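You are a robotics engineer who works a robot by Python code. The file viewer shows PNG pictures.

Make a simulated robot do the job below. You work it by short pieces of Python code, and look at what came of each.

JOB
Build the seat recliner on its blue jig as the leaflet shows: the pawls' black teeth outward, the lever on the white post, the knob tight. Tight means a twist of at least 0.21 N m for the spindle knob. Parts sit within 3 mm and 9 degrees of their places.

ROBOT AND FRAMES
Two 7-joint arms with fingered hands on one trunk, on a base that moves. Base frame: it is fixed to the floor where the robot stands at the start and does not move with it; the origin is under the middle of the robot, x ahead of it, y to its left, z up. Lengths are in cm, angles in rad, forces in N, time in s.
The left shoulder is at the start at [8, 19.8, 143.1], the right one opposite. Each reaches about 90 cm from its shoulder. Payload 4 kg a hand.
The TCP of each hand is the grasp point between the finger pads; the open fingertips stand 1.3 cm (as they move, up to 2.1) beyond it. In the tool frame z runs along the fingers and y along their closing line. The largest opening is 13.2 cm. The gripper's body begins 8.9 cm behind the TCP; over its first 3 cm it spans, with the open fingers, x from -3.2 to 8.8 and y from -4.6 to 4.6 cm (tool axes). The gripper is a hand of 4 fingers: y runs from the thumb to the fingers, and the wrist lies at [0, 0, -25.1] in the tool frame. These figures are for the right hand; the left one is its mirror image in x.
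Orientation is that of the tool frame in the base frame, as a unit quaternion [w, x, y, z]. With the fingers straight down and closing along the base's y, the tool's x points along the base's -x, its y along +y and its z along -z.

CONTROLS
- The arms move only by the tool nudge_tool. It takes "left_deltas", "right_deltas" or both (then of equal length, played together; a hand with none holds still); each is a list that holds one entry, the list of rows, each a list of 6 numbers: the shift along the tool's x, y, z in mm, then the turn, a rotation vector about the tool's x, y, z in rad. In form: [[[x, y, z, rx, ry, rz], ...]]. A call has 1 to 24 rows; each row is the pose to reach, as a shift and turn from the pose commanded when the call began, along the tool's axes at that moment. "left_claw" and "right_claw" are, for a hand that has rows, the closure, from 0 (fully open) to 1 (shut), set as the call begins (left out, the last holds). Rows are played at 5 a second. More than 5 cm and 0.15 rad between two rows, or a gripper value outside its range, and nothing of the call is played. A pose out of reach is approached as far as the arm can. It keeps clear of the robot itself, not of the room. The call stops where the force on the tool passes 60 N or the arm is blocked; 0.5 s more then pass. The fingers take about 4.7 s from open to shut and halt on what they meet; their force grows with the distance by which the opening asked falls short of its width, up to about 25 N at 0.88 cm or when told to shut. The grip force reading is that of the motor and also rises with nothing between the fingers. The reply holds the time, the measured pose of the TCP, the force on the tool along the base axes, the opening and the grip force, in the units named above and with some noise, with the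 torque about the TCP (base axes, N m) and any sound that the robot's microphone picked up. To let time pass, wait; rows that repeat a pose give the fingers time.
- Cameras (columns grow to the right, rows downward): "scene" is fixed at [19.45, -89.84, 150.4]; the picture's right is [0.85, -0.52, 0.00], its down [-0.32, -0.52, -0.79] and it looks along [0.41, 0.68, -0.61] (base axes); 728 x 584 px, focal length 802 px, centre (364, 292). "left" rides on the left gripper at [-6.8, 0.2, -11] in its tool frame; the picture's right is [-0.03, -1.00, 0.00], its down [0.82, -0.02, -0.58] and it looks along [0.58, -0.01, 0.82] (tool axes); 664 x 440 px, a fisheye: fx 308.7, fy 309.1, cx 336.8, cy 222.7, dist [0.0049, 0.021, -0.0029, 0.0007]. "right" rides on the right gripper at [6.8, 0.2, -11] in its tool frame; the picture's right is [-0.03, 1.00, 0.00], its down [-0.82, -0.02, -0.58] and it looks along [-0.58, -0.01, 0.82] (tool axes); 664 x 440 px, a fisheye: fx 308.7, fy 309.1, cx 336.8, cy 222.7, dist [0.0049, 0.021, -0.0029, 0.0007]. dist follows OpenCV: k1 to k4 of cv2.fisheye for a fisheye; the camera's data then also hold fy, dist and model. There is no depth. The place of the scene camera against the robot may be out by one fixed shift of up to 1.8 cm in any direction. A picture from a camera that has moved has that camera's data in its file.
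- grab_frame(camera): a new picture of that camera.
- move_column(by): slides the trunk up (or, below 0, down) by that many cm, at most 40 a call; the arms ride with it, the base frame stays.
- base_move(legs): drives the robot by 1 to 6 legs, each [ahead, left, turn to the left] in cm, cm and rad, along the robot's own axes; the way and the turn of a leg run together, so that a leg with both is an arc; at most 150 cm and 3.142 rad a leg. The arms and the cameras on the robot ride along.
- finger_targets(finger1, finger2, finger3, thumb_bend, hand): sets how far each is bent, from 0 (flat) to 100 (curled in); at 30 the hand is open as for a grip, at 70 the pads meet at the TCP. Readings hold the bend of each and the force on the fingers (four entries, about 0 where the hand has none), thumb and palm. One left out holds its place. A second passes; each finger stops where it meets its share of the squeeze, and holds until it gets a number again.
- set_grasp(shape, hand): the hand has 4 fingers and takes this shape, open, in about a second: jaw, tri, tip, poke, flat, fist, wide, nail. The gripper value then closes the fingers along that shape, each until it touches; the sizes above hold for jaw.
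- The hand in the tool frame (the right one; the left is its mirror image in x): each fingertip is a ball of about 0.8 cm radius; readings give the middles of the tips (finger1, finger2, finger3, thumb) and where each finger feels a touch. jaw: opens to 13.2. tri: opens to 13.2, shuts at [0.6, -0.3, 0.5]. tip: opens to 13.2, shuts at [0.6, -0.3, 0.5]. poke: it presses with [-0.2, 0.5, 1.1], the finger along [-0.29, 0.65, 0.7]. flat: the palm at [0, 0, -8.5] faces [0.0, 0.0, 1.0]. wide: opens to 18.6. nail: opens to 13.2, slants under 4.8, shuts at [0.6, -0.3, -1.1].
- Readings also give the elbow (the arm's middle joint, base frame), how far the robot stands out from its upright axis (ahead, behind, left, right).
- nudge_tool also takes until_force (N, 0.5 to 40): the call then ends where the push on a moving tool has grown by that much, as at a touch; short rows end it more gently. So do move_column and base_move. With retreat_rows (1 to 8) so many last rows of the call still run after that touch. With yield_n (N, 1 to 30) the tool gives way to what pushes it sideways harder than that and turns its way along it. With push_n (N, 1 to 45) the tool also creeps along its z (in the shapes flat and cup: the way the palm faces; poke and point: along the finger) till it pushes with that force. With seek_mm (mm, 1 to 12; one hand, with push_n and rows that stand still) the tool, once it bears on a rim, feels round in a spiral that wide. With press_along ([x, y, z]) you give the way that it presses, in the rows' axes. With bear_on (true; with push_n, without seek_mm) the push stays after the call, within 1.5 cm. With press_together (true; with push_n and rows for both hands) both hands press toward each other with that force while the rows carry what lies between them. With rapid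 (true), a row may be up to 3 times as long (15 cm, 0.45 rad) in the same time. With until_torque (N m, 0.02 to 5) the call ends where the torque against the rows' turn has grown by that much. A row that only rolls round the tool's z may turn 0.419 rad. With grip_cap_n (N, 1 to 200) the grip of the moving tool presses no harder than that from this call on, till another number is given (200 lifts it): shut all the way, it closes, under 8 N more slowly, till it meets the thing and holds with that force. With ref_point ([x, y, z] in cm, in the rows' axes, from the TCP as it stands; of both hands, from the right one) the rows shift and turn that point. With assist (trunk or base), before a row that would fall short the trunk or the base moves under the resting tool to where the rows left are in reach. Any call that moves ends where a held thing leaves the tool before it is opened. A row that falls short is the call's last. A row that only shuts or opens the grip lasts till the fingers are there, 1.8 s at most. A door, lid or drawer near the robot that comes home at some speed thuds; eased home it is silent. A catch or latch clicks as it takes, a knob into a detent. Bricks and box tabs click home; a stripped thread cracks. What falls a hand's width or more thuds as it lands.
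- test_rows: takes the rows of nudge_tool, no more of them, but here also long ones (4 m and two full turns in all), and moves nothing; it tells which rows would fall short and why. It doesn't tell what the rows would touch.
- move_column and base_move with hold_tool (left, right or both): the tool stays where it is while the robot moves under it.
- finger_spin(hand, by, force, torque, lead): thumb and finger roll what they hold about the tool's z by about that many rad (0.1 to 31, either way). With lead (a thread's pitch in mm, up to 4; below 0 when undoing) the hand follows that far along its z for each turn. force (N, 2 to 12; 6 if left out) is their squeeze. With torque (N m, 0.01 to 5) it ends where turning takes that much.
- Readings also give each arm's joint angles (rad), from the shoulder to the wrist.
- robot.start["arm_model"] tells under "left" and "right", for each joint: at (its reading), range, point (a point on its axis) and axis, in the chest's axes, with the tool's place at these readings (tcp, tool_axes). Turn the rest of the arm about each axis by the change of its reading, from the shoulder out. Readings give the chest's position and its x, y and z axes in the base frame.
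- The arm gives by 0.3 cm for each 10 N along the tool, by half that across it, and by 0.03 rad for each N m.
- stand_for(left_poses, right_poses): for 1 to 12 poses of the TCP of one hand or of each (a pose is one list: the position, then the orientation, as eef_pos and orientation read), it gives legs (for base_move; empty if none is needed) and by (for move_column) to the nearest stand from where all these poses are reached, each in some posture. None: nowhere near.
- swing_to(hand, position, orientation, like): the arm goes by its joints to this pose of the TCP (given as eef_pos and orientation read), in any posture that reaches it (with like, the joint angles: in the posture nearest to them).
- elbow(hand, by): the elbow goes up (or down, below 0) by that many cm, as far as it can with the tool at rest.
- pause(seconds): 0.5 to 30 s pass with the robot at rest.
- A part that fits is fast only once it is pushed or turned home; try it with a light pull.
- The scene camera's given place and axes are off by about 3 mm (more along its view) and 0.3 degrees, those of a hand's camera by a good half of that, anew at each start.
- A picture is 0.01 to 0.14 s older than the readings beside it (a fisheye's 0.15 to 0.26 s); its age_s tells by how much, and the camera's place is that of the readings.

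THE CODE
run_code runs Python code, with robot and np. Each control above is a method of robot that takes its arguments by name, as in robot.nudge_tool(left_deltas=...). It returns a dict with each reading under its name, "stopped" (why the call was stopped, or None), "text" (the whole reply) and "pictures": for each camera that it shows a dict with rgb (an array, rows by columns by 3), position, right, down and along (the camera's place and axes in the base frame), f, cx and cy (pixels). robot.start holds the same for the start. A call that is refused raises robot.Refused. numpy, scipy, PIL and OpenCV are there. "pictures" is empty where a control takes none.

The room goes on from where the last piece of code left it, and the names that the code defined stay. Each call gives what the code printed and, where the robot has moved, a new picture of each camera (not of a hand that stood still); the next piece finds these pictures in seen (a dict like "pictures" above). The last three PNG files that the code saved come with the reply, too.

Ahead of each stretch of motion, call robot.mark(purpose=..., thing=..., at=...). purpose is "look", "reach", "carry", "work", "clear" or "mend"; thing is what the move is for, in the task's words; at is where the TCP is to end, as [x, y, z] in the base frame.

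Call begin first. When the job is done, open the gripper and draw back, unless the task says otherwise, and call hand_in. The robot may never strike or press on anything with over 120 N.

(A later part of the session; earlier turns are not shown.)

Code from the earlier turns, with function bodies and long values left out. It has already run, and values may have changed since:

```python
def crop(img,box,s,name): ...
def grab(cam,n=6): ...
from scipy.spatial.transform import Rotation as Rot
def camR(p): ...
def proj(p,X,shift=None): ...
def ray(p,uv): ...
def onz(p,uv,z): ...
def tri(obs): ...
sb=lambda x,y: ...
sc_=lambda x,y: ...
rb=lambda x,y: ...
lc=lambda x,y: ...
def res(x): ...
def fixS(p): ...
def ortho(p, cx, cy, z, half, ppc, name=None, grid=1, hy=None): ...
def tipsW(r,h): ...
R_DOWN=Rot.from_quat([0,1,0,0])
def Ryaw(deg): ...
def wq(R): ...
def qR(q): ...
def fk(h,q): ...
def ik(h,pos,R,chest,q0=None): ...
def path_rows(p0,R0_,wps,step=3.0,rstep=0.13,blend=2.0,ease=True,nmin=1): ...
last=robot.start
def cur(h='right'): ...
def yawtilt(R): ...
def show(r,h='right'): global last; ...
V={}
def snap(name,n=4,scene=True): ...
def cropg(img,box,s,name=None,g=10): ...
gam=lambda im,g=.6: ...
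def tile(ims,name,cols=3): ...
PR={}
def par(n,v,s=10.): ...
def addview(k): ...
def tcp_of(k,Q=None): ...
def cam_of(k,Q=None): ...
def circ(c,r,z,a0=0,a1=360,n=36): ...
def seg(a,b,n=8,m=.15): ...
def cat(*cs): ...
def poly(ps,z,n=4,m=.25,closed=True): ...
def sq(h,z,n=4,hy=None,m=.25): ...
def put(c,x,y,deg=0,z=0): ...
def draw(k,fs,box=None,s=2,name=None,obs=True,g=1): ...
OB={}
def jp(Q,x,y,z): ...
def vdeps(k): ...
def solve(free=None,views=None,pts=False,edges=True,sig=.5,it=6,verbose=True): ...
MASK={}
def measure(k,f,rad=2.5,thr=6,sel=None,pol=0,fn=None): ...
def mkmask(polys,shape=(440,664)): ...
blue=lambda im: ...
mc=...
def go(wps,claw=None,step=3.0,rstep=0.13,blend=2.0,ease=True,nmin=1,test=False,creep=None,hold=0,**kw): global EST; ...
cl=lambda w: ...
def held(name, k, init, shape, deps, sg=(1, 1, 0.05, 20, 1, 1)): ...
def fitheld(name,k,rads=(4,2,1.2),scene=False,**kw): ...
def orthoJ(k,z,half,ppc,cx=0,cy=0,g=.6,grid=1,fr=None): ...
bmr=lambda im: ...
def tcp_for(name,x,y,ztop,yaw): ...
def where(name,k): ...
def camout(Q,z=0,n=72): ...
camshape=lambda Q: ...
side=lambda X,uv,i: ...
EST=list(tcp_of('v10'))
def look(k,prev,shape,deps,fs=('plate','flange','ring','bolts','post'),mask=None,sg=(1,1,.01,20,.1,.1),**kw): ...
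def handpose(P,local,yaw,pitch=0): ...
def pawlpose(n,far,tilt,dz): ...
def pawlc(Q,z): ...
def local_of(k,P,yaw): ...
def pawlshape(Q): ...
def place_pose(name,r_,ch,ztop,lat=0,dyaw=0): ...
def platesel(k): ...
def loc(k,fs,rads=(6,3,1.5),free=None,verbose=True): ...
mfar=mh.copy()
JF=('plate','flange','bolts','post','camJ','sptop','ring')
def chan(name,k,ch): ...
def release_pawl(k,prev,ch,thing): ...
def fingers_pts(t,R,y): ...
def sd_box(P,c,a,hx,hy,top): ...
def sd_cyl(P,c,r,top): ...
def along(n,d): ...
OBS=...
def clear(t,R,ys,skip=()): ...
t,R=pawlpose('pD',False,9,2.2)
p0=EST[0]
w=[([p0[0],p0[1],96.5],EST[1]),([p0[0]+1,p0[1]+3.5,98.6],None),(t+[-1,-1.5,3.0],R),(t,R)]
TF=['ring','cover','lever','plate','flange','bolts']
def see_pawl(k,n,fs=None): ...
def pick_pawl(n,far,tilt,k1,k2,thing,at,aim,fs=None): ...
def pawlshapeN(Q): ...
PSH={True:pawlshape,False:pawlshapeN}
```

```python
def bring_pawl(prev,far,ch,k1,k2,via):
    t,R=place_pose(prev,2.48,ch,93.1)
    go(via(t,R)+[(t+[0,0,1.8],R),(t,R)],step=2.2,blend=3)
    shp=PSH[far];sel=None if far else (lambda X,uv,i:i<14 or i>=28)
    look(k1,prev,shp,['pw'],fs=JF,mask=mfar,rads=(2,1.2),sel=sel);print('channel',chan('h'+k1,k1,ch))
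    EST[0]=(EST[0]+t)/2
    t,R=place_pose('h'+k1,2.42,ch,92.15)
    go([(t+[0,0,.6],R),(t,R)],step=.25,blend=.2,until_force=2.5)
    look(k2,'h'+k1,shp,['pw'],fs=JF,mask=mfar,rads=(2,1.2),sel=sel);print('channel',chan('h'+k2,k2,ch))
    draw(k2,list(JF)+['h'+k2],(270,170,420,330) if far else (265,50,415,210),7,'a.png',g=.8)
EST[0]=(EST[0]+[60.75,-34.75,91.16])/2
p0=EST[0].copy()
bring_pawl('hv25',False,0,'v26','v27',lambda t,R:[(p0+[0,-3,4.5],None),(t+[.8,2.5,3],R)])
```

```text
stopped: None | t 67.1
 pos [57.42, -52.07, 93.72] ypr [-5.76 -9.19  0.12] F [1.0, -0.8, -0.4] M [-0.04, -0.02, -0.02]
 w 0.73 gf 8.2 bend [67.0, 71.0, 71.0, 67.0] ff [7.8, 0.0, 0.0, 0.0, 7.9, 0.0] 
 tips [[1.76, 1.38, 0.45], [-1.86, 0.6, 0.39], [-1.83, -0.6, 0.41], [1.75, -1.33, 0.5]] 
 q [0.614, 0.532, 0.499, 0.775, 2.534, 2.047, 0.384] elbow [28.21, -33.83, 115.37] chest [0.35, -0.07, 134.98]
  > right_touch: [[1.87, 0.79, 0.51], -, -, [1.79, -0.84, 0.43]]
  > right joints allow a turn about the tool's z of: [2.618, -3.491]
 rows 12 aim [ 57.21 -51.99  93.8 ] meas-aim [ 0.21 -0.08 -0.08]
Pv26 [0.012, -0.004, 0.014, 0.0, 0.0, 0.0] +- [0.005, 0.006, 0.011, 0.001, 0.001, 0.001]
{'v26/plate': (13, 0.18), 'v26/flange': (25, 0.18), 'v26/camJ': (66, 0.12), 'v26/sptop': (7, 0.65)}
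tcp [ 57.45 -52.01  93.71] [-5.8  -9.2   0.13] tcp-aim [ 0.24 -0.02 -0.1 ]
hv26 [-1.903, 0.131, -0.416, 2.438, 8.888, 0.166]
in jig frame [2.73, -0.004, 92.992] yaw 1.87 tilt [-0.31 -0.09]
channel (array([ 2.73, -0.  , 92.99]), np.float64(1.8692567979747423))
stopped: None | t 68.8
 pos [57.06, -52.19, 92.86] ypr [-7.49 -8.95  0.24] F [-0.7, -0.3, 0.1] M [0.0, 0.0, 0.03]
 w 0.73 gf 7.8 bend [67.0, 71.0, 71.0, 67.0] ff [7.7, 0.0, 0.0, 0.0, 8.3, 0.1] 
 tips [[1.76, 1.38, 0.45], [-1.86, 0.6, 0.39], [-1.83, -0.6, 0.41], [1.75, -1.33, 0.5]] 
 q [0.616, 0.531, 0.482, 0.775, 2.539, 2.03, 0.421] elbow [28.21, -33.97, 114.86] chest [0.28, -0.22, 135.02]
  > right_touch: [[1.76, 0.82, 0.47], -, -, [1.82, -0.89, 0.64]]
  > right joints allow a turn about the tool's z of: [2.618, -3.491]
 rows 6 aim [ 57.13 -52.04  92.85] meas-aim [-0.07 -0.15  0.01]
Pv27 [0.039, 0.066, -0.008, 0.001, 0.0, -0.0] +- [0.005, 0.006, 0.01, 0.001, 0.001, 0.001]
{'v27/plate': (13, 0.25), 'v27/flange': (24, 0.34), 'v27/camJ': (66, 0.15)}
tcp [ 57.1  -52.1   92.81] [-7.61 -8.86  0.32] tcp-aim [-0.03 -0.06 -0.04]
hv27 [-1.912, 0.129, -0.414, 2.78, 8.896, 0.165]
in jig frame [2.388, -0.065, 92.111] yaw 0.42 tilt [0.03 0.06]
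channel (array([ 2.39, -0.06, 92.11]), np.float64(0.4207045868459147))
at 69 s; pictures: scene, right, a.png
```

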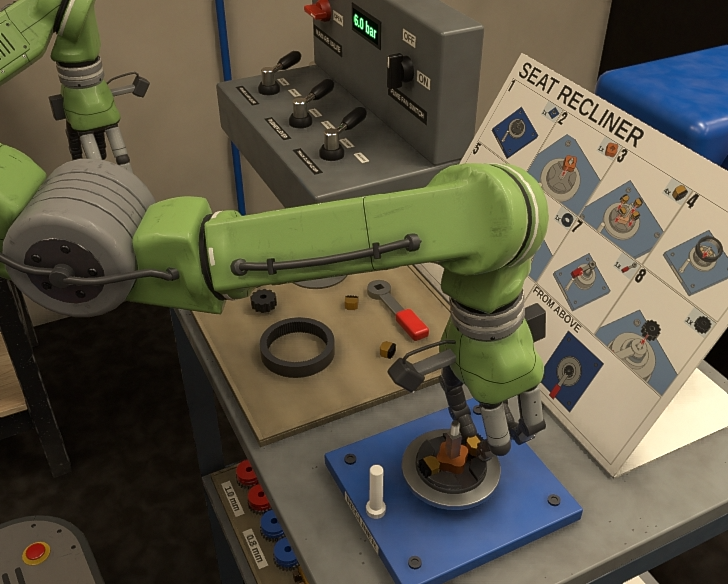

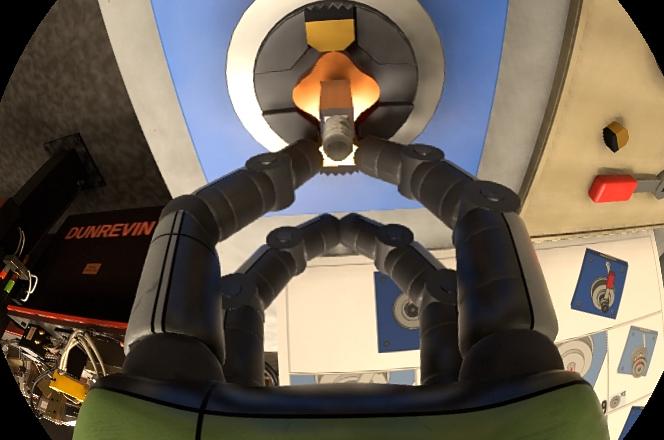

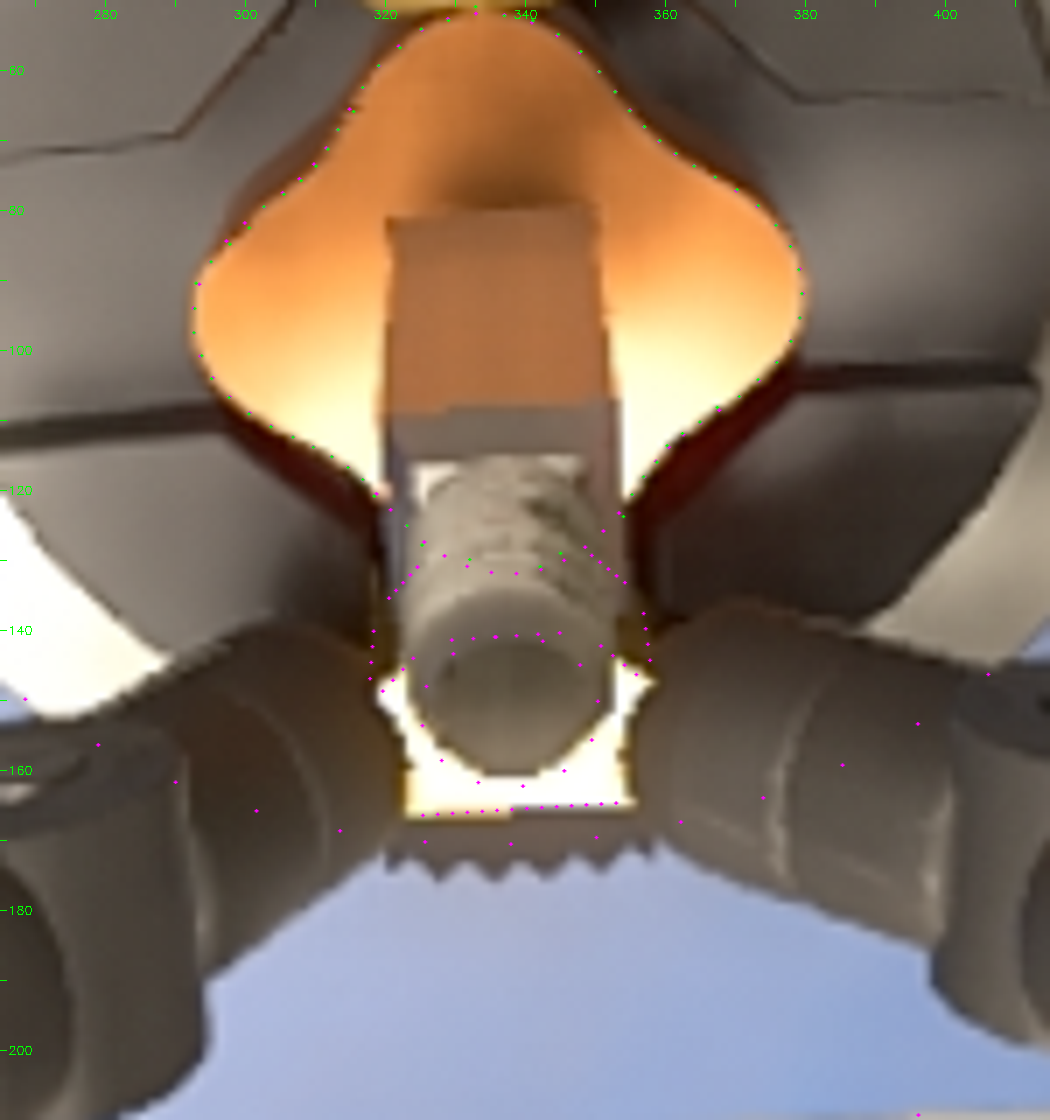

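```python
def release_pawl(k,prev,ch,thing,far):
    robot.mark(purpose='clear',thing=thing,at=[float(v) for v in EST[0]])
    go([],claw=cl(2.3),hold=1)
    U=EST[1]*R_DOWN.inv();h=PR[prev].copy();h[:3]+=U.inv().apply([0,0,PR['camJ'][1]-(EST[0]+U.apply(h[:3]))[2]])
    look(k,h,PSH[far],['pw'],fs=JF,mask=mc,rads=(4,2,1.2));print('channel',chan('h'+k,k,ch))
    draw(k,list(JF)+['h'+k],(270,170,420,330) if far else (265,50,415,210),7,'a.png',g=.8)
def settle_pawl(prev,far,ch,k1,k2,thing,dyaw=0):
    t,R=place_pose(prev,2.385,ch,92.06,dyaw=dyaw)
    go([(t,R)],step=.05,ease=False,hold=1)
    look(k1,prev,PSH[far],['pw'],fs=JF,mask=mfar,rads=(2,1.2),sel=None if far else (lambda X,uv,i:i<14 or i>=28));d,a=chan('h'+k1,k1,ch);print('channel',d,a)
    if abs(d[1])<.05 and d[0]<2.45: release_pawl(k2,'h'+k1,ch,thing,far)
JF=('plate','flange','bolts','post','camJ','ring')
settle_pawl('hv27',False,0,'v28','v29','second pawl',1.0)
```

```text
stopped: None | t 69.6
 pos [57.13, -52.04, 92.75] ypr [-7.15 -8.72  0.2 ] F [-0.3, 0.1, 0.3] M [0.0, 0.04, 0.0]
 w 0.69 gf 7.5 bend [67.0, 71.0, 71.0, 67.0] ff [7.7, 0.1, 0.0, 0.1, 8.2, 0.1] 
 tips [[1.76, 1.38, 0.45], [-1.86, 0.6, 0.39], [-1.83, -0.6, 0.41], [1.86, -1.35, 0.51]] 
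 q [0.616, 0.529, 0.485, 0.775, 2.539, 2.033, 0.412] elbow [28.21, -33.97, 114.86] chest [0.27, -0.22, 135.02]
  > right_touch: [[1.95, 0.81, 0.59], -, -, [1.88, -0.84, 0.58]]
  > right joints allow a turn about the tool's z of: [2.618, -3.491]
 rows 3 aim [ 57.11 -52.02  92.76] meas-aim [ 0.02 -0.02 -0.01]
Pv28 [-0.096, -0.024, 0.035, 0.001, 0.0, 0.0] +- [0.005, 0.006, 0.01, 0.001, 0.001, 0.001]
{'v28/plate': (13, 0.23), 'v28/flange': (24, 0.27), 'v28/camJ': (67, 0.14)}
tcp [ 57.07 -52.07  92.81] [-7.14 -8.71  0.31] tcp-aim [-0.04 -0.05  0.05]
hv28 [-1.952, 0.148, -0.414, 0.845, 8.896, 0.165]
in jig frame [2.309, -0.031, 92.107] yaw -1.02 tilt [0.18 0.34]
channel [ 2.31 -0.03 92.11] -1.022056767224143
stopped: None | t 71.1
 pos [57.13, -52.05, 92.76] ypr [-7.15 -8.72  0.2 ] F [-0.3, -0.8, 0.5] M [0.03, 0.0, 0.0]
 w 2.45 gf 0.0 bend [63.0, 63.0, 63.0, 62.0] ff [0.0, 0.0, 0.0, 0.0, 1.0, 0.0] 
 tips [[1.87, 2.06, 0.45], [-1.69, 1.97, 0.44], [-1.76, -1.84, 0.49], [1.98, -2.15, 0.63]] 
 q [0.616, 0.529, 0.485, 0.775, 2.539, 2.033, 0.412] elbow [28.21, -33.97, 114.86] chest [0.28, -0.22, 135.02]
  > left_mean force: [0.02, 0.05, 0.09]
  > right_mean force: [-0.02, 0.04, 0.93]
  > right_touch: [-, -, -, [2.47, -2.41, 1.36]]
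  > right joints allow a turn about the tool's z of: [2.618, -3.491]
 rows 1 aim [ 57.07 -52.07  92.81] meas-aim [ 0.06  0.02 -0.05]
Pv29 [-0.087, 0.081, 0.014, 0.002, -0.0, -0.0] +- [0.005, 0.006, 0.009, 0.001, 0.001, 0.001]
{'v29/plate': (19, 0.24), 'v29/flange': (28, 0.33), 'v29/camJ': (67, 0.19)}
tcp [ 57.09 -51.97  92.8 ] [-7.16 -8.74  0.33] tcp-aim [ 0.01  0.1  -0.02]
hv29 [-2.023, 0.16, -0.98, 0.306, 8.889, 0.173]
in jig frame [2.331, 0.086, 91.52] yaw -1.57 tilt [0.15 0.46]
channel (array([ 2.33,  0.09, 91.52]), np.float64(-1.5693292411215793))
at 71 s; pictures: scene, right, a.png
```

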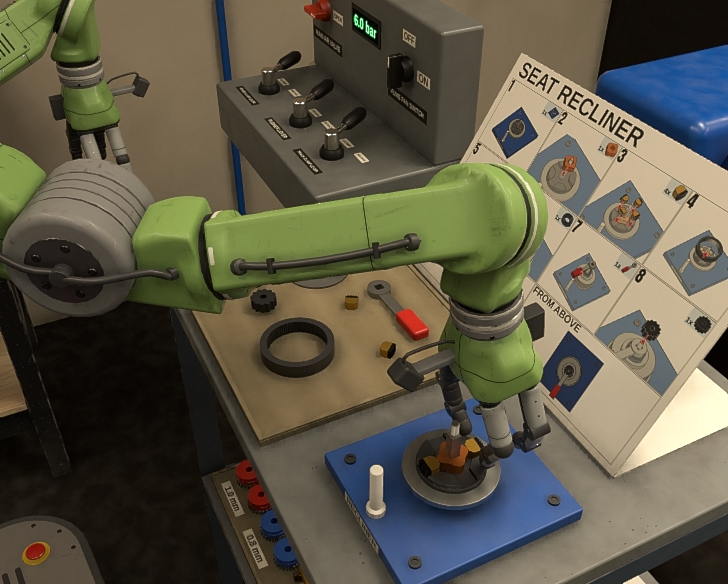

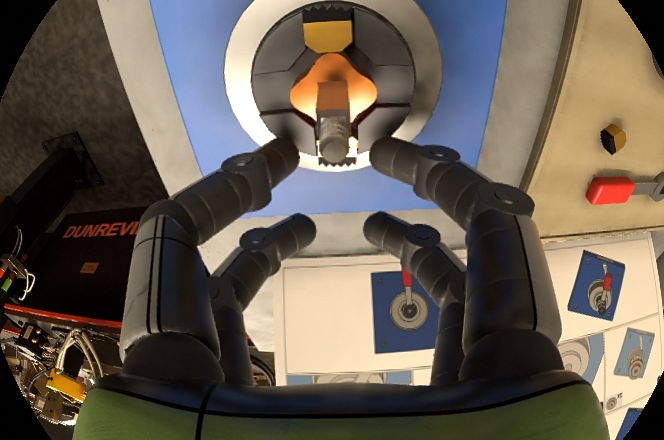

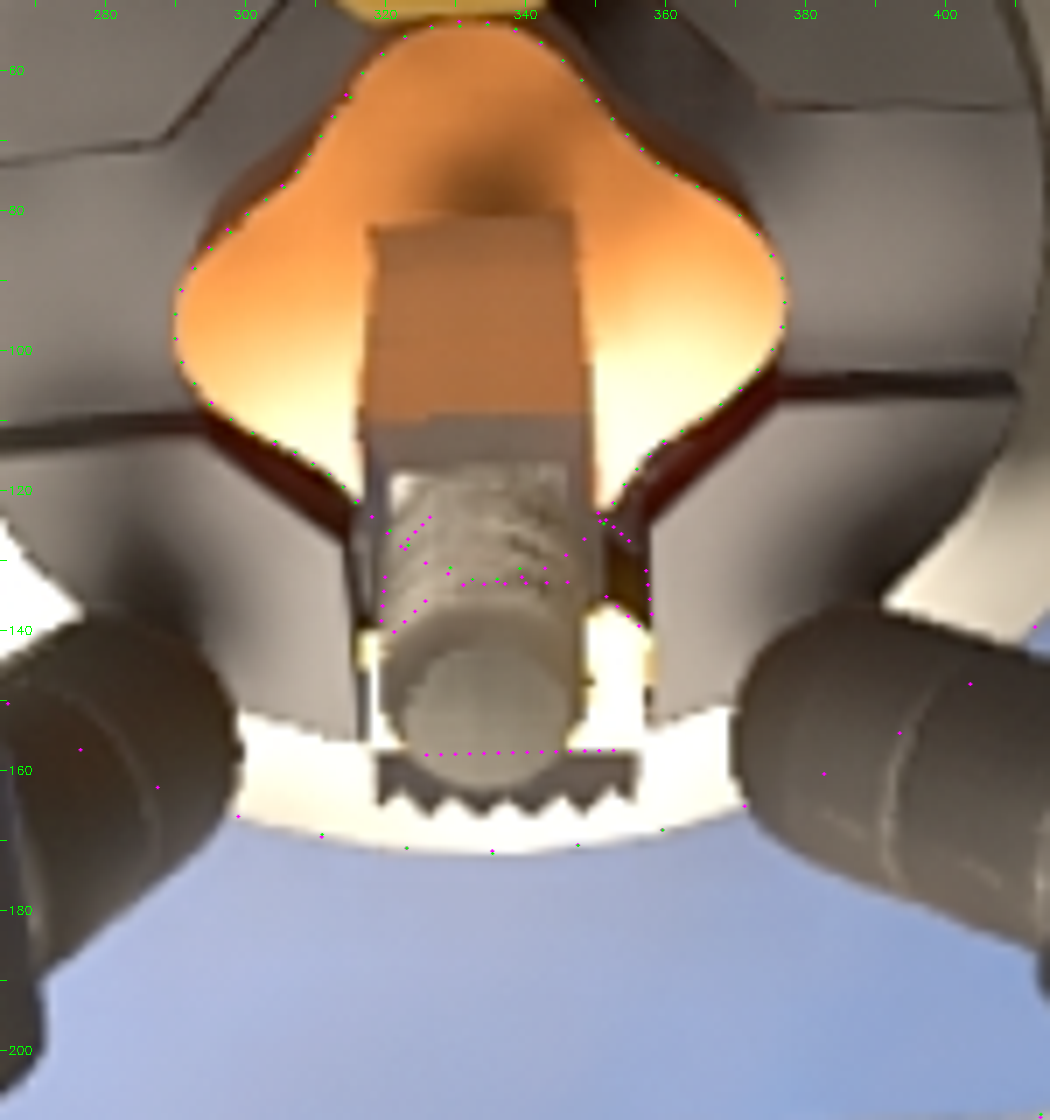

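```python
def pawlpose(n,far,tilt,dz):
    x,y,a=PR[n];P=[x+.15*np.cos(np.radians(a)),y+.15*np.sin(np.radians(a)),PR['pw'][5]+dz]
    return handpose(P,[1.8 if far else -1.8,.09,-.48],a+180 if far else a,tilt if far else -tilt)
t,R=pawlpose('pC',False,2,2.2);p0=EST[0].copy();aimC=t.copy()
robot.mark(purpose='reach',thing='third pawl',at=[float(v) for v in pawlpose('pC',False,2,0)[0]])
w=[([p0[0],p0[1],96.3],EST[1]),([p0[0]+1,p0[1]+3.5,98],None),(t+[0,-1.5,2.5],R),(t,R)]
r=go(w,step=2.0)
see_pawl('v30','pC')
cropg(gam(V['v30_s']['rgb'],.7),(395,405,515,520),8,'b.png')
```

```text
stopped: None | t 74.4
 pos [59.08, -33.93, 90.77] ypr [-55.17  -2.16  -0.42] F [-0.6, -0.3, 1.1] M [-0.01, 0.01, 0.02]
 w 2.21 gf 0.0 bend [63.0, 63.0, 63.0, 64.0] ff [0.0, 0.1, 0.0, 0.1, 0.0, 0.1] 
 tips [[1.87, 2.06, 0.45], [-1.69, 1.97, 0.44], [-1.76, -1.84, 0.49], [1.9, -1.97, 0.5]] 
 q [0.258, 0.408, 0.459, 0.969, 2.288, 2.272, 1.445] elbow [29.36, -25.55, 111.36] chest [0.35, 0.03, 134.99]
  > right joints allow a turn about the tool's z of: [1.571, -4.712]
 rows 14 aim [ 59.22 -33.74  90.7 ] meas-aim [-0.14 -0.19  0.07]
Pv30 [-0.008, 0.051, -0.115, -0.001, -0.001, -0.001] +- [0.008, 0.007, 0.008, 0.001, 0.001, 0.0]
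{'v30/ring': (10, 0.21), 'v30/lever': (36, 0.14), 'v30/plate': (20, 0.12), 'v30/flange': (15, 0.23), 'v30/bolts': (36, 0.38)}
pC [ 58.19 -32.1  -55.26] -> [ 58.21 -32.09 -55.73] tcp [ 59.09 -33.88  90.63]
at 74 s; pictures: scene, right, a.png, b.png
```

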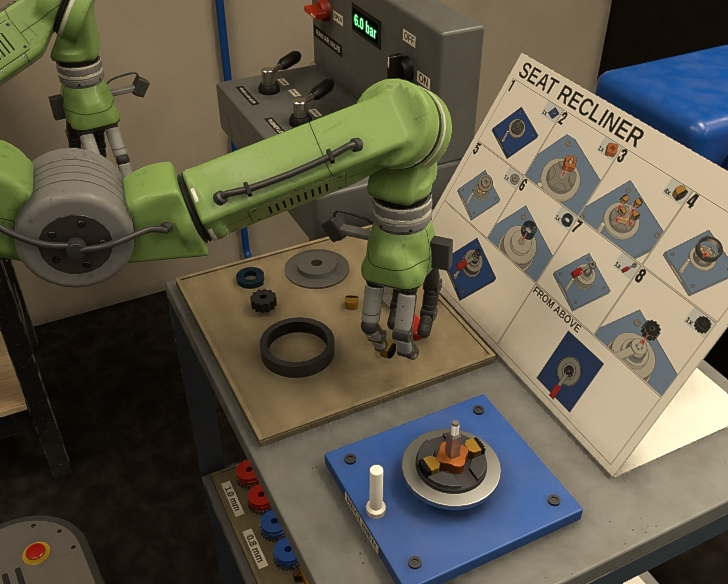

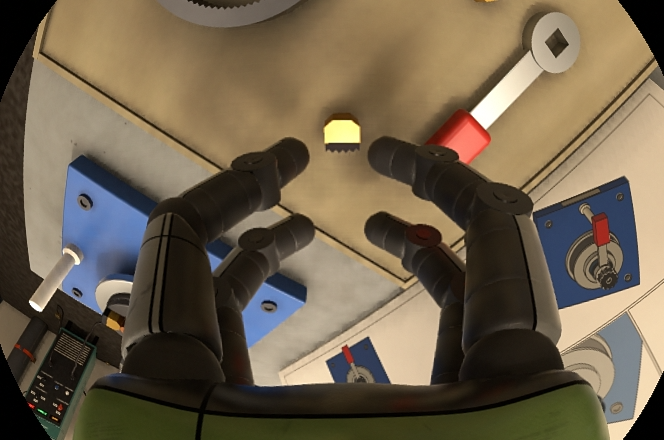

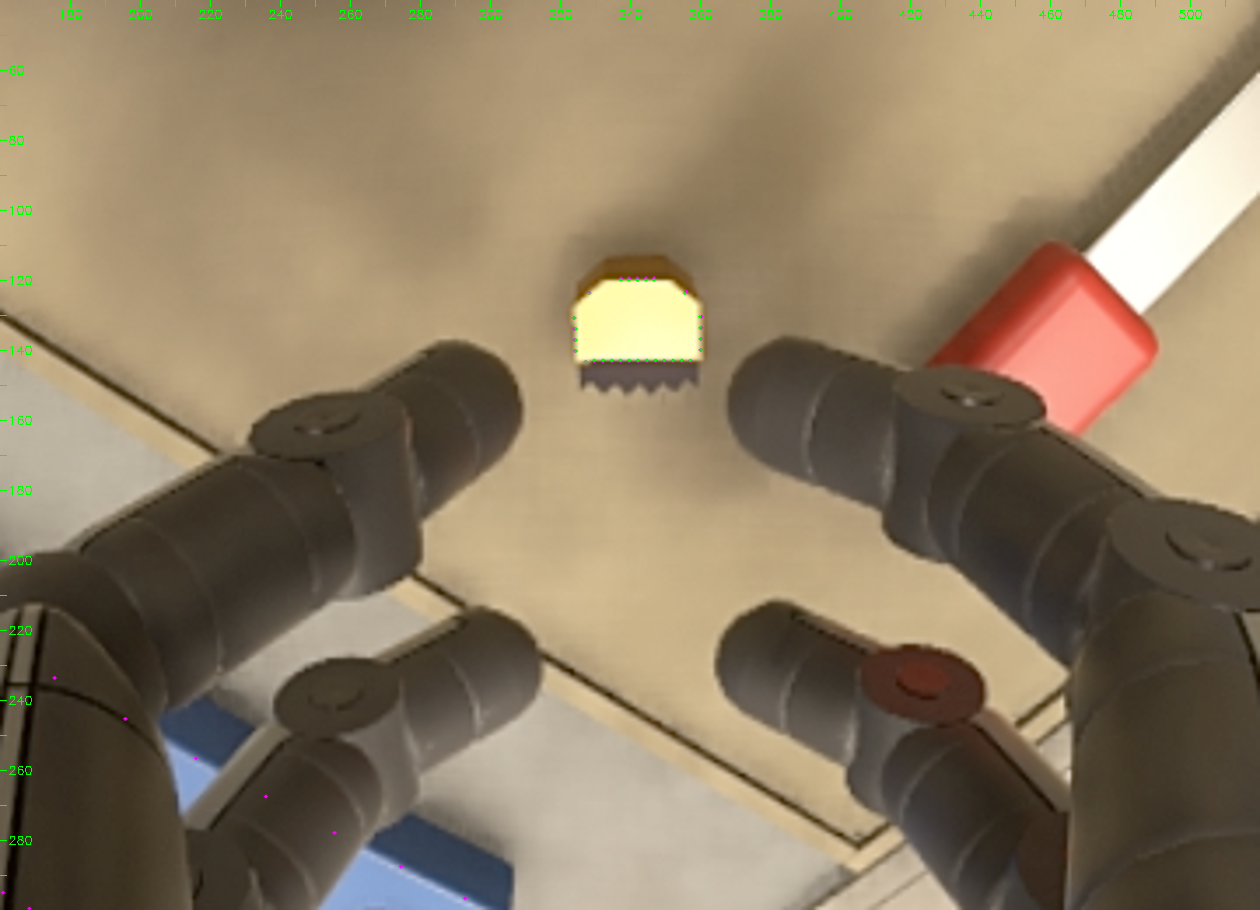

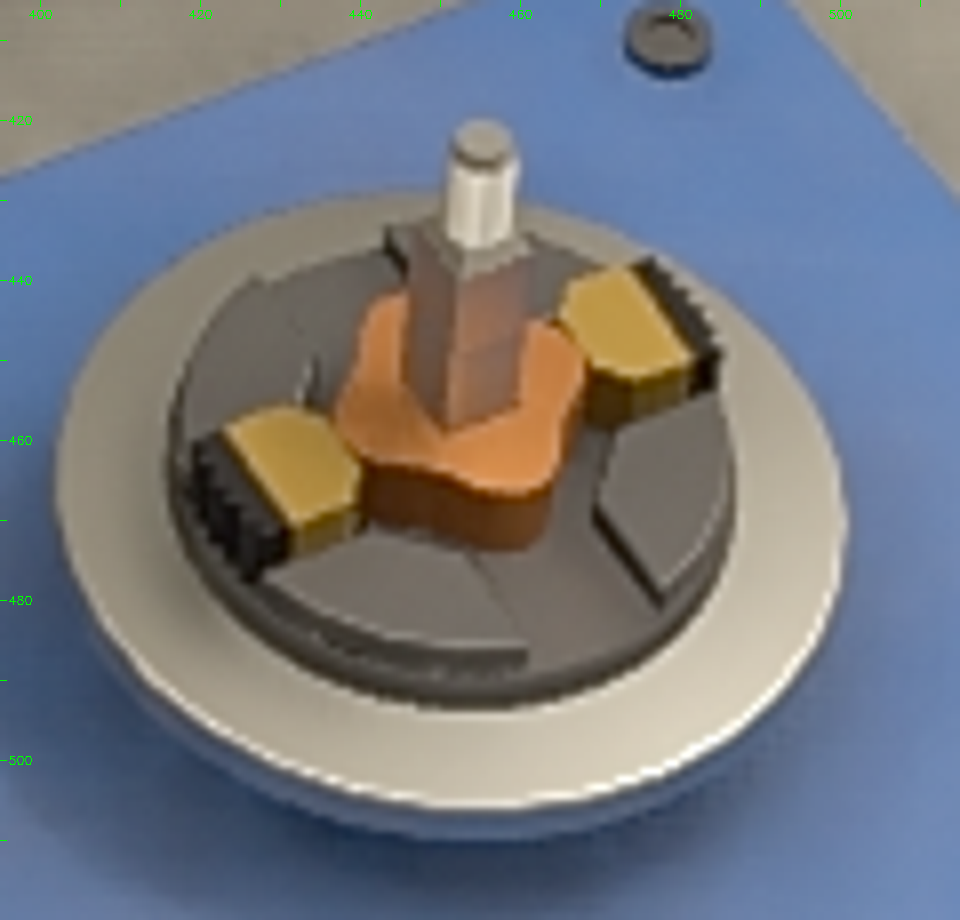

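```python
pick_pawl('pC',False,2,'v31','v32','third pawl',[52.5,-55.7,92.6],aimC)
```

```text
stopped: None | t 76.1
 pos [59.27, -33.77, 88.51] ypr [-55.7   -1.63   0.34] F [0.0, -0.8, 0.0] M [0.02, -0.01, 0.01]
 w 2.21 gf 0.1 bend [63.0, 63.0, 63.0, 64.0] ff [0.0, 0.0, 0.0, 0.0, 0.0, 0.0] 
 tips [[1.87, 2.06, 0.45], [-1.69, 1.97, 0.44], [-1.76, -1.84, 0.49], [1.9, -1.97, 0.5]] 
 q [0.258, 0.426, 0.396, 0.962, 2.356, 2.187, 1.511] elbow [28.85, -25.12, 110.91] chest [0.34, 0.02, 134.99]
  > right joints allow a turn about the tool's z of: [1.396, -4.712]
 rows 7 aim [ 59.22 -33.73  88.53] meas-aim [ 0.05 -0.04 -0.02]
left to go [ 0.01 -0.15 -0.13]
stopped: None | t 77.4
 pos [59.29, -33.88, 88.45] ypr [-55.6   -1.79   0.29] F [0.5, 0.8, -0.5] M [0.01, -0.04, -0.02]
 w 0.58 gf 8.0 bend [65.0, 71.0, 71.0, 68.0] ff [2.8, 0.0, 0.0, 0.0, 2.7, 0.0] 
 tips [[1.78, 1.54, 0.47], [-1.76, 0.59, 0.51], [-1.76, -0.63, 0.42], [1.89, -1.16, 0.47]] 
 q [0.262, 0.424, 0.394, 0.962, 2.358, 2.183, 1.51] elbow [28.87, -25.5, 111.17] chest [0.35, 0.02, 134.99]
  > left_mean force: [-0.05, 0.27, 0.18]
  > right_mean force: [0.35, -0.09, 0.17]
  > right_touch: [[1.82, 0.98, 0.5], -, -, [1.89, -0.62, 0.55]]
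  > right joints allow a turn about the tool's z of: [1.396, -4.712]
 rows 4 aim [ 59.22 -33.7   88.56] meas-aim [ 0.07 -0.18 -0.11]
hv31 [-1.895, 0.26, -0.464, 1.419, 1.774, -0.348]
stopped: None | t 78.9
 pos [59.23, -33.83, 90.86] ypr [-55.7   -1.79   0.3 ] F [-0.1, 0.1, 0.8] M [-0.01, 0.03, -0.01]
 w 0.67 gf 8.0 bend [66.0, 71.0, 71.0, 67.0] ff [7.4, 0.0, 0.0, 0.0, 7.5, 0.0] 
 tips [[1.78, 1.54, 0.47], [-1.8, 0.58, 0.36], [-1.81, -0.7, 0.35], [1.95, -1.12, 0.45]] 
 q [0.26, 0.408, 0.457, 0.974, 2.297, 2.279, 1.45] elbow [29.17, -25.42, 111.31] chest [0.35, 0.02, 134.99]
  > right_touch: [[1.81, 1.04, 0.53], -, -, [1.85, -0.67, 0.51]]
  > right joints allow a turn about the tool's z of: [1.571, -4.712]
 rows 6 aim [ 59.2  -33.72  90.98] meas-aim [ 0.03 -0.11 -0.12]
Pv32 [-0.046, 0.073, -0.184, 0.001, -0.001, 0.001] +- [0.008, 0.007, 0.008, 0.001, 0.001, 0.0]
{'v32/ring': (12, 0.27), 'v32/lever': (36, 0.12), 'v32/plate': (17, 0.09), 'v32/flange': (16, 0.15), 'v32/bolts': (26, 0.42)}
tcp [ 59.16 -33.67  90.72] [-55.68  -1.8    0.36] tcp-aim [-0.04  0.04 -0.26]
hv32 [-1.873, 0.31, -0.464, -0.998, 1.767, -0.344]
in jig frame [3.625, 19.897, 90.195] yaw -51.43 tilt [-0.02  0.05]
at 79 s; pictures: scene, right, a.png
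```

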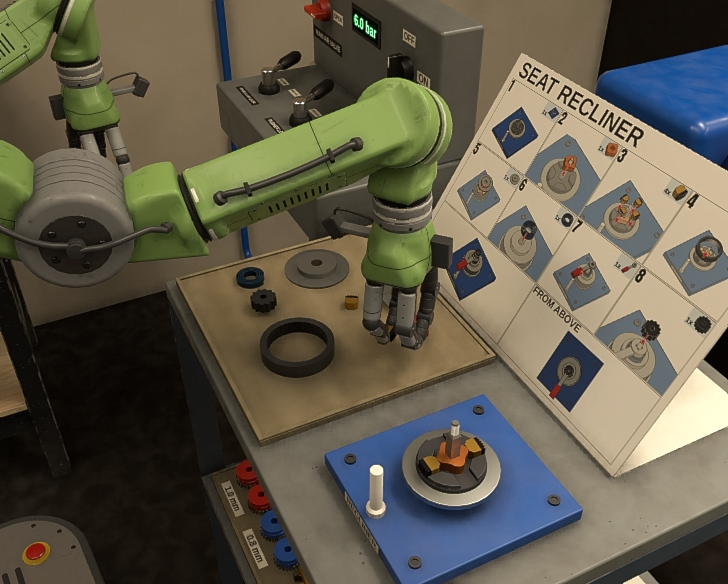

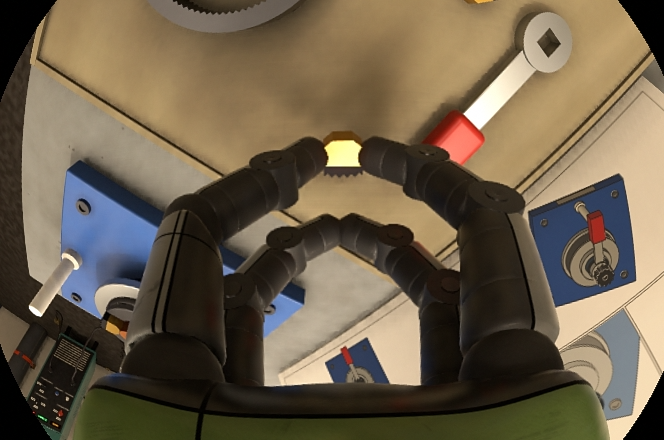

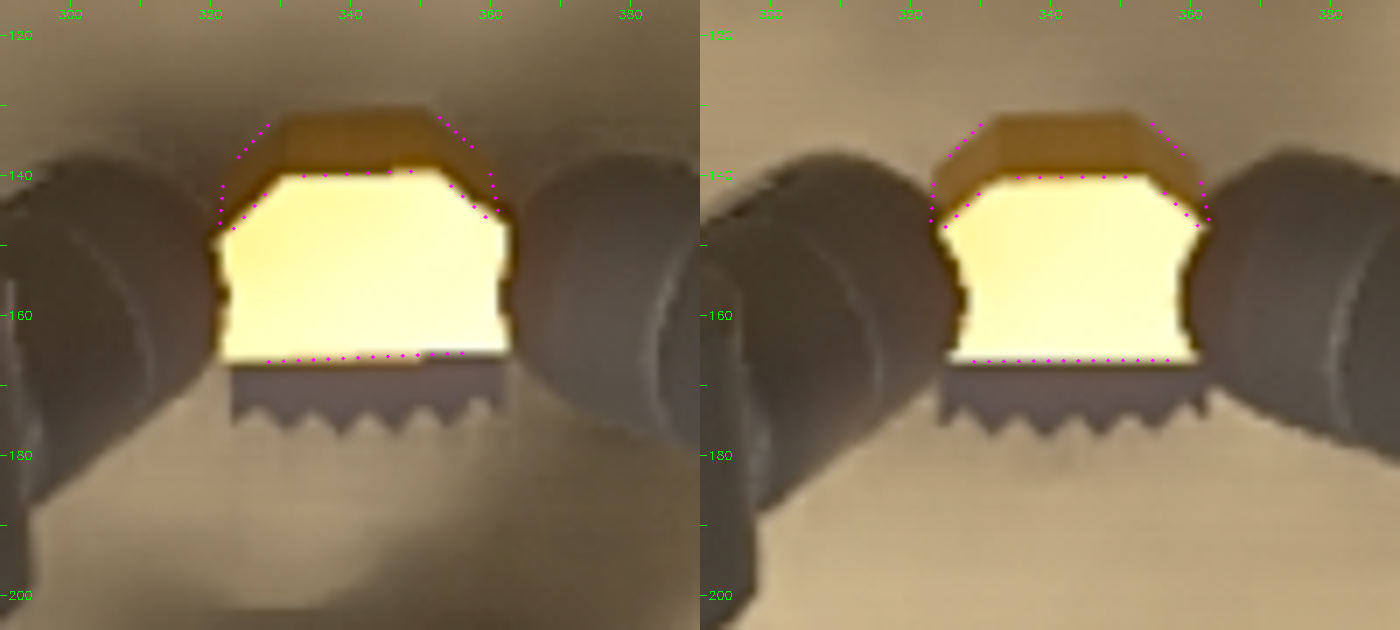

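```python
EST[0]=(EST[0]+[59.2,-33.72,90.98])/2
p0=EST[0].copy()
t,R=place_pose('hv32',2.48,-90,93.1);print(t,yawtilt(R))
def bring_pawl(prev,far,ch,k1,k2,via,lat=0,blend=3):
    t,R=place_pose(prev,2.48,ch,93.1,lat)
    go(via(t,R)+[(t,R)],step=2.2,blend=blend)
    shp=PSH[far];sel=None if far else (lambda X,uv,i:i<14 or i>=20)
    look(k1,prev,shp,['pw'],fs=JF,mask=mfar,rads=(2,1.2),sel=sel);print('channel',chan('h'+k1,k1,ch))
    EST[0]=(EST[0]+t)/2
    t,R=place_pose('h'+k1,2.42,ch,92.12,lat)
    go([(t+[0,0,.6],R),(t,R)],step=.25,blend=.2,until_force=2.5)
    look(k2,'h'+k1,shp,['pw'],fs=JF,mask=mfar,rads=(2,1.2),sel=sel);print('channel',chan('h'+k2,k2,ch))
    draw(k2,list(JF)+['h'+k2],(270,170,420,330) if far else (265,50,415,210),7,'a.png',g=.8)
bring_pawl('hv32',False,-90,'v33','v34',lambda t,R:[(p0+[-1,-5,7.5],None),(t+[0,0,5.4],R)],lat=.09,blend=2)
```

```text
[ 52.27 -55.75  93.62] [-94.25  -1.77   0.31]
stopped: None | t 83.5
 pos [52.61, -55.8, 93.55] ypr [-94.06  -1.93   0.55] F [0.1, 0.1, -1.0] M [0.0, -0.04, 0.01]
 w 0.63 gf 8.0 bend [66.0, 71.0, 71.0, 68.0] ff [7.3, 0.1, 0.1, 0.0, 7.4, 0.1] 
 tips [[1.74, 1.49, 0.53], [-1.8, 0.58, 0.36], [-1.81, -0.7, 0.35], [1.88, -1.2, 0.54]] 
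 q [0.67, 0.653, 0.293, 0.878, 2.306, 2.257, 1.724] elbow [28.43, -35.93, 114.87] chest [0.31, -0.13, 135.07]
  > right_touch: [[1.8, 0.96, 0.53], -, -, [1.96, -0.71, 0.5]]
  > right joints allow a turn about the tool's z of: [1.222, -4.887]
 rows 17 aim [ 52.36 -55.75  93.62] meas-aim [ 0.25 -0.05 -0.07]
Pv33 [-0.001, 0.136, 0.036, 0.001, -0.0, 0.0] +- [0.005, 0.004, 0.01, 0.001, 0.001, 0.001]
{'v33/plate': (16, 0.34), 'v33/flange': (25, 0.19), 'v33/post': (14, 0.24), 'v33/camJ': (63, 0.18)}
tcp [ 52.48 -55.54  93.6 ] [-94.02  -1.93   0.46] tcp-aim [ 0.12  0.22 -0.02]
hv33 [-1.877, 0.286, -0.464, -1.365, 1.775, -0.341]
in jig frame [0.163, -2.251, 93.076] yaw -90.13 tilt [-0.15  0.16]
channel (array([ 2.25,  0.16, 93.08]), np.float64(-0.13013942000134193))
stopped: None | t 85.0
 pos [52.44, -55.97, 92.8] ypr [-94.14  -1.93   0.39] F [0.3, 0.0, 0.1] M [0.01, 0.0, -0.01]
 w 0.65 gf 8.1 bend [66.0, 71.0, 71.0, 68.0] ff [7.3, 0.0, 0.0, 0.1, 7.4, 0.1] 
 tips [[1.74, 1.49, 0.53], [-1.8, 0.58, 0.36], [-1.81, -0.7, 0.35], [1.88, -1.2, 0.54]] 
 q [0.674, 0.66, 0.271, 0.873, 2.328, 2.22, 1.744] elbow [28.08, -36.03, 114.69] chest [0.31, -0.13, 135.07]
  > right_touch: [[1.77, 0.88, 0.4], -, -, [1.85, -0.71, 0.53]]
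  > right joints allow a turn about the tool's z of: [1.222, -4.887]
 rows 6 aim [ 52.4  -55.7   92.64] meas-aim [ 0.04 -0.27  0.16]
Pv34 [0.058, 0.08, 0.039, 0.001, -0.0, 0.001] +- [0.005, 0.004, 0.009, 0.001, 0.001, 0.001]
{'v34/plate': (15, 0.31), 'v34/flange': (24, 0.17), 'v34/post': (14, 0.29), 'v34/camJ': (64, 0.16)}
tcp [ 52.39 -55.75  92.83] [-94.06  -1.88   0.41] tcp-aim [-0.   -0.05  0.19]
hv34 [-1.879, 0.266, -0.463, -1.598, 1.78, -0.323]
in jig frame [0.077, -2.471, 92.313] yaw -90.41 tilt [-0.08  0.14]
channel (array([ 2.47,  0.08, 92.31]), np.float64(-0.4132934156806982))
at 85 s; pictures: scene, right, a.png
```

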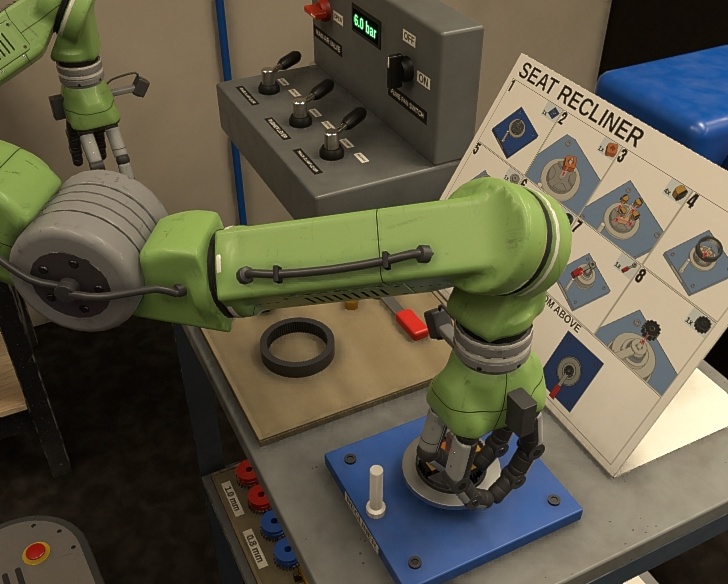

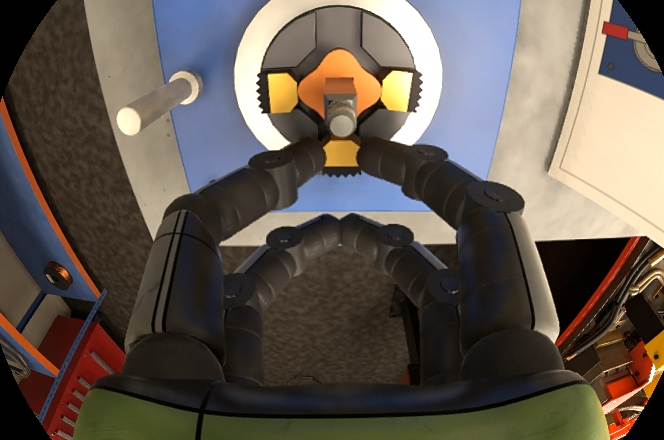

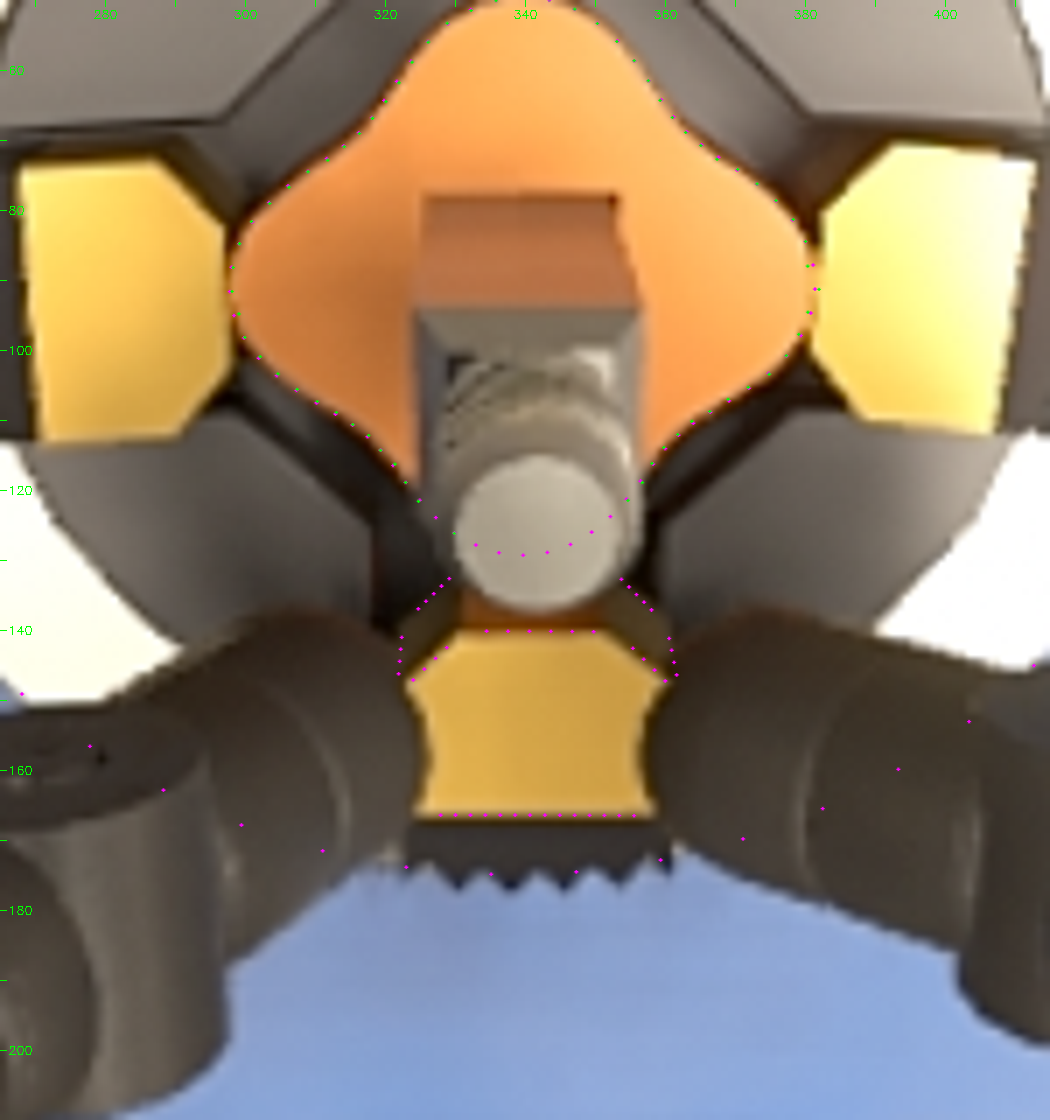

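```python
t,R=place_pose('hv34',2.39,-90,92.08,lat=.06)
go([(t,EST[1])],step=.07,ease=False,hold=1,grip_cap_n=3)
look('v35','hv34',pawlshapeN,['pw'],fs=JF,mask=mfar,rads=(2,1.2));print(chan('hv35','v35',-90))
draw('v35',list(JF)+['hv35'],(265,50,415,210),7,'a.png',g=.8);
```

```text
stopped: None | t 86.2
 pos [52.4, -55.92, 92.65] ypr [-94.14  -1.77   0.39] F [-0.1, 0.1, -0.2] M [-0.01, 0.0, -0.01]
 w 0.64 gf 3.7 bend [66.0, 71.0, 71.0, 68.0] ff [3.2, 0.1, 0.0, 0.0, 3.2, 0.0] 
 tips [[1.74, 1.49, 0.53], [-1.77, 0.74, 0.46], [-1.84, -0.7, 0.51], [1.92, -1.32, 0.67]] 
 q [0.674, 0.663, 0.264, 0.869, 2.334, 2.213, 1.749] elbow [28.27, -35.88, 114.48] chest [0.32, -0.14, 135.07]
  > right_touch: [[1.8, 0.81, 0.55], -, -, [1.91, -0.73, 0.63]]
  > right joints allow a turn about the tool's z of: [1.222, -4.887]
 rows 5 aim [ 52.4  -55.67  92.6 ] meas-aim [ 0.   -0.25  0.05]
Pv35 [0.03, 0.164, -0.026, 0.0, -0.001, 0.001] +- [0.005, 0.004, 0.009, 0.001, 0.001, 0.001]
{'v35/plate': (15, 0.33), 'v35/flange': (24, 0.15), 'v35/post': (14, 0.27), 'v35/camJ': (62, 0.18)}
tcp [ 52.41 -55.73  92.59] [-94.08  -1.82   0.37] tcp-aim [ 0.02 -0.06 -0.01]
hv35 [-1.877, 0.259, -0.464, -1.038, 1.784, -0.313]
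in jig frame [0.091, -2.45, 92.07] yaw -89.87 tilt [-0.03  0.09]
(array([ 2.45,  0.09, 92.07]), np.float64(0.1328065915257639))
at 86 s; pictures: scene, a.png
```

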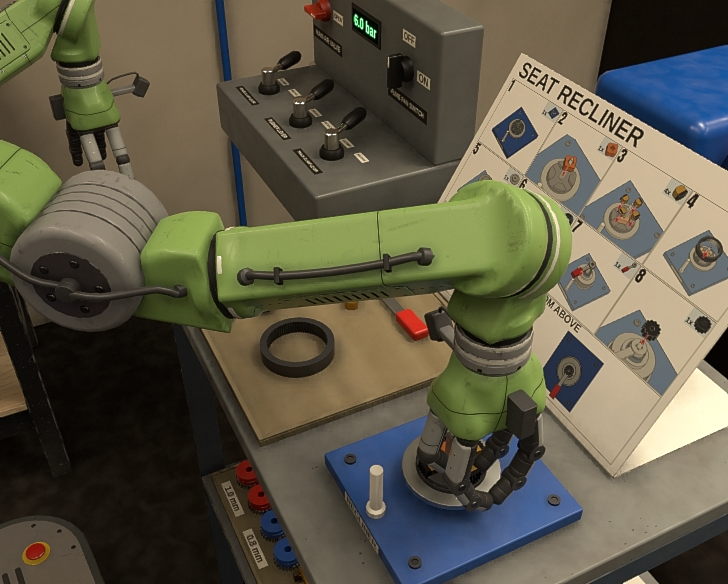

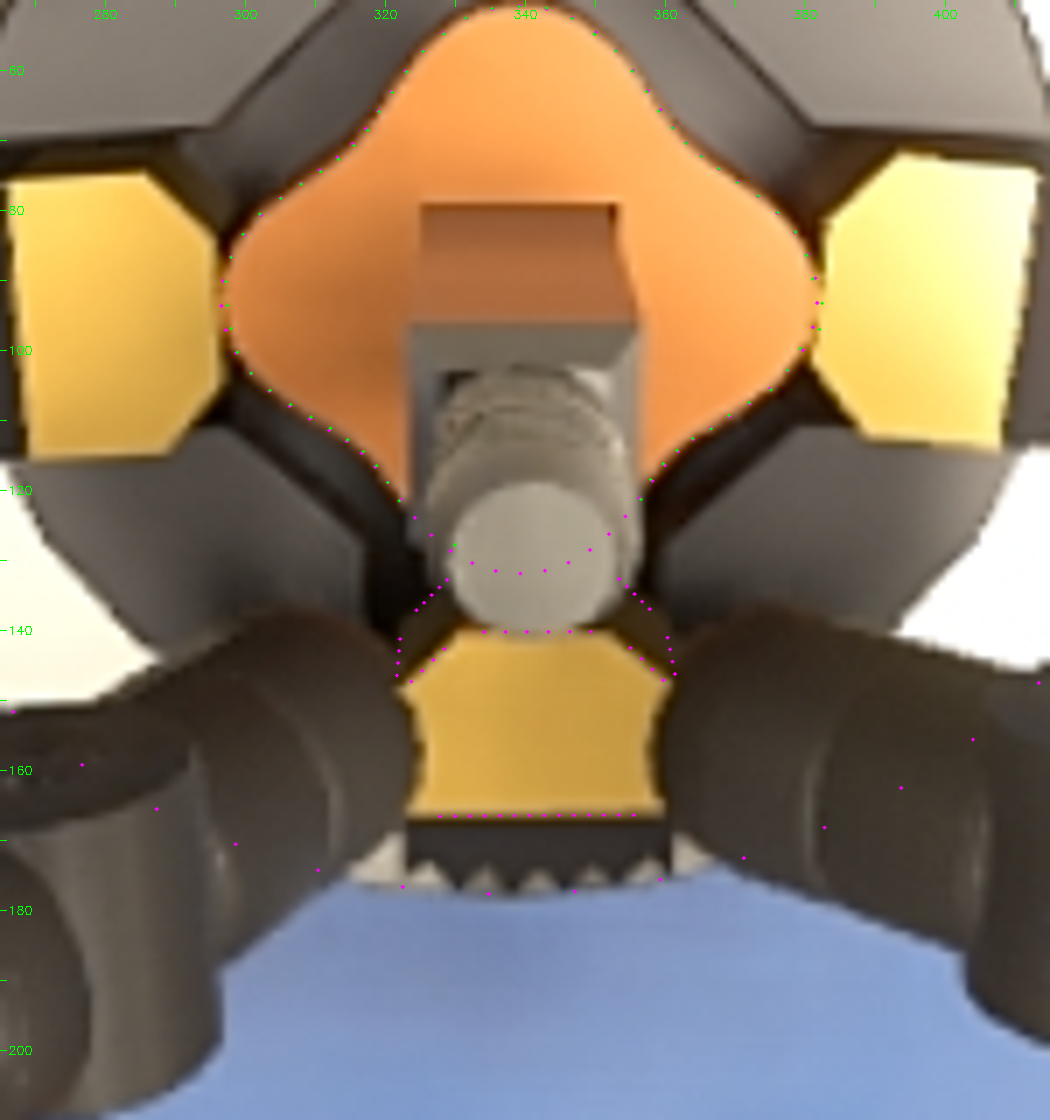

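```python
t,R=place_pose('hv35',2.37,-90,92.01,lat=.0)
go([(t,EST[1])],step=.06,ease=False,hold=1)
look('v36','hv35',pawlshapeN,['pw'],fs=JF,mask=mfar,rads=(2,1.2));d,a=chan('hv36','v36',-90);print(d,a)
if abs(d[1]-.015)<.05 and d[0]<2.43:
    robot.mark(purpose='clear',thing='third pawl',at=[float(v) for v in EST[0]])
    r=show(robot.finger_targets(finger1=62,thumb_bend=64,finger2=63,finger3=63,hand='right'))
    U=EST[1]*R_DOWN.inv();h=PR['hv36'].copy();h[:3]+=U.inv().apply([0,0,PR['camJ'][1]-(EST[0]+U.apply(h[:3]))[2]])
    look('v37',h,pawlshapeN,['pw'],fs=JF,mask=mc,rads=(4,2,1.2));print('channel',chan('hv37','v37',-90))
    draw('v37',list(JF)+['hv37'],(265,50,415,210),7,'a.png',g=.8)
```

```text
stopped: None | t 87.1
 pos [52.37, -55.87, 92.61] ypr [-94.14  -1.93   0.39] F [0.5, 0.3, 2.0] M [0.07, 0.01, 0.03]
 w 0.61 gf 3.1 bend [66.0, 71.0, 71.0, 68.0] ff [3.7, 0.0, 0.1, 0.0, 6.6, 0.1] 
 tips [[1.75, 1.58, 0.45], [-1.77, 0.74, 0.46], [-1.84, -0.7, 0.51], [1.98, -1.19, 0.59]] 
 q [0.674, 0.66, 0.265, 0.873, 2.334, 2.213, 1.749] elbow [28.25, -35.94, 114.33] chest [0.28, -0.11, 135.07]
  > right_touch: [[1.79, 1.05, 0.45], -, -, [2.05, -0.96, 0.96]]
  > right joints allow a turn about the tool's z of: [1.222, -4.887]
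 rows 4 aim [ 52.33 -55.64  92.53] meas-aim [ 0.04 -0.23  0.08]
Pv36 [0.094, 0.133, -0.02, 0.0, -0.001, 0.001] +- [0.005, 0.004, 0.009, 0.001, 0.001, 0.001]
{'v36/plate': (15, 0.31), 'v36/flange': (24, 0.16), 'v36/post': (14, 0.33), 'v36/camJ': (65, 0.16)}
tcp [ 52.41 -55.63  92.57] [-94.08  -1.85   0.42] tcp-aim [0.08 0.01 0.04]
hv36 [-1.888, 0.252, -0.465, -1.147, 1.775, -0.295]
in jig frame [0.067, -2.34, 92.045] yaw -89.98 tilt [-0.06  0.17]
[ 2.34  0.07 92.04] 0.020484343082927126
at 87 s; pictures: scene, a.png
```

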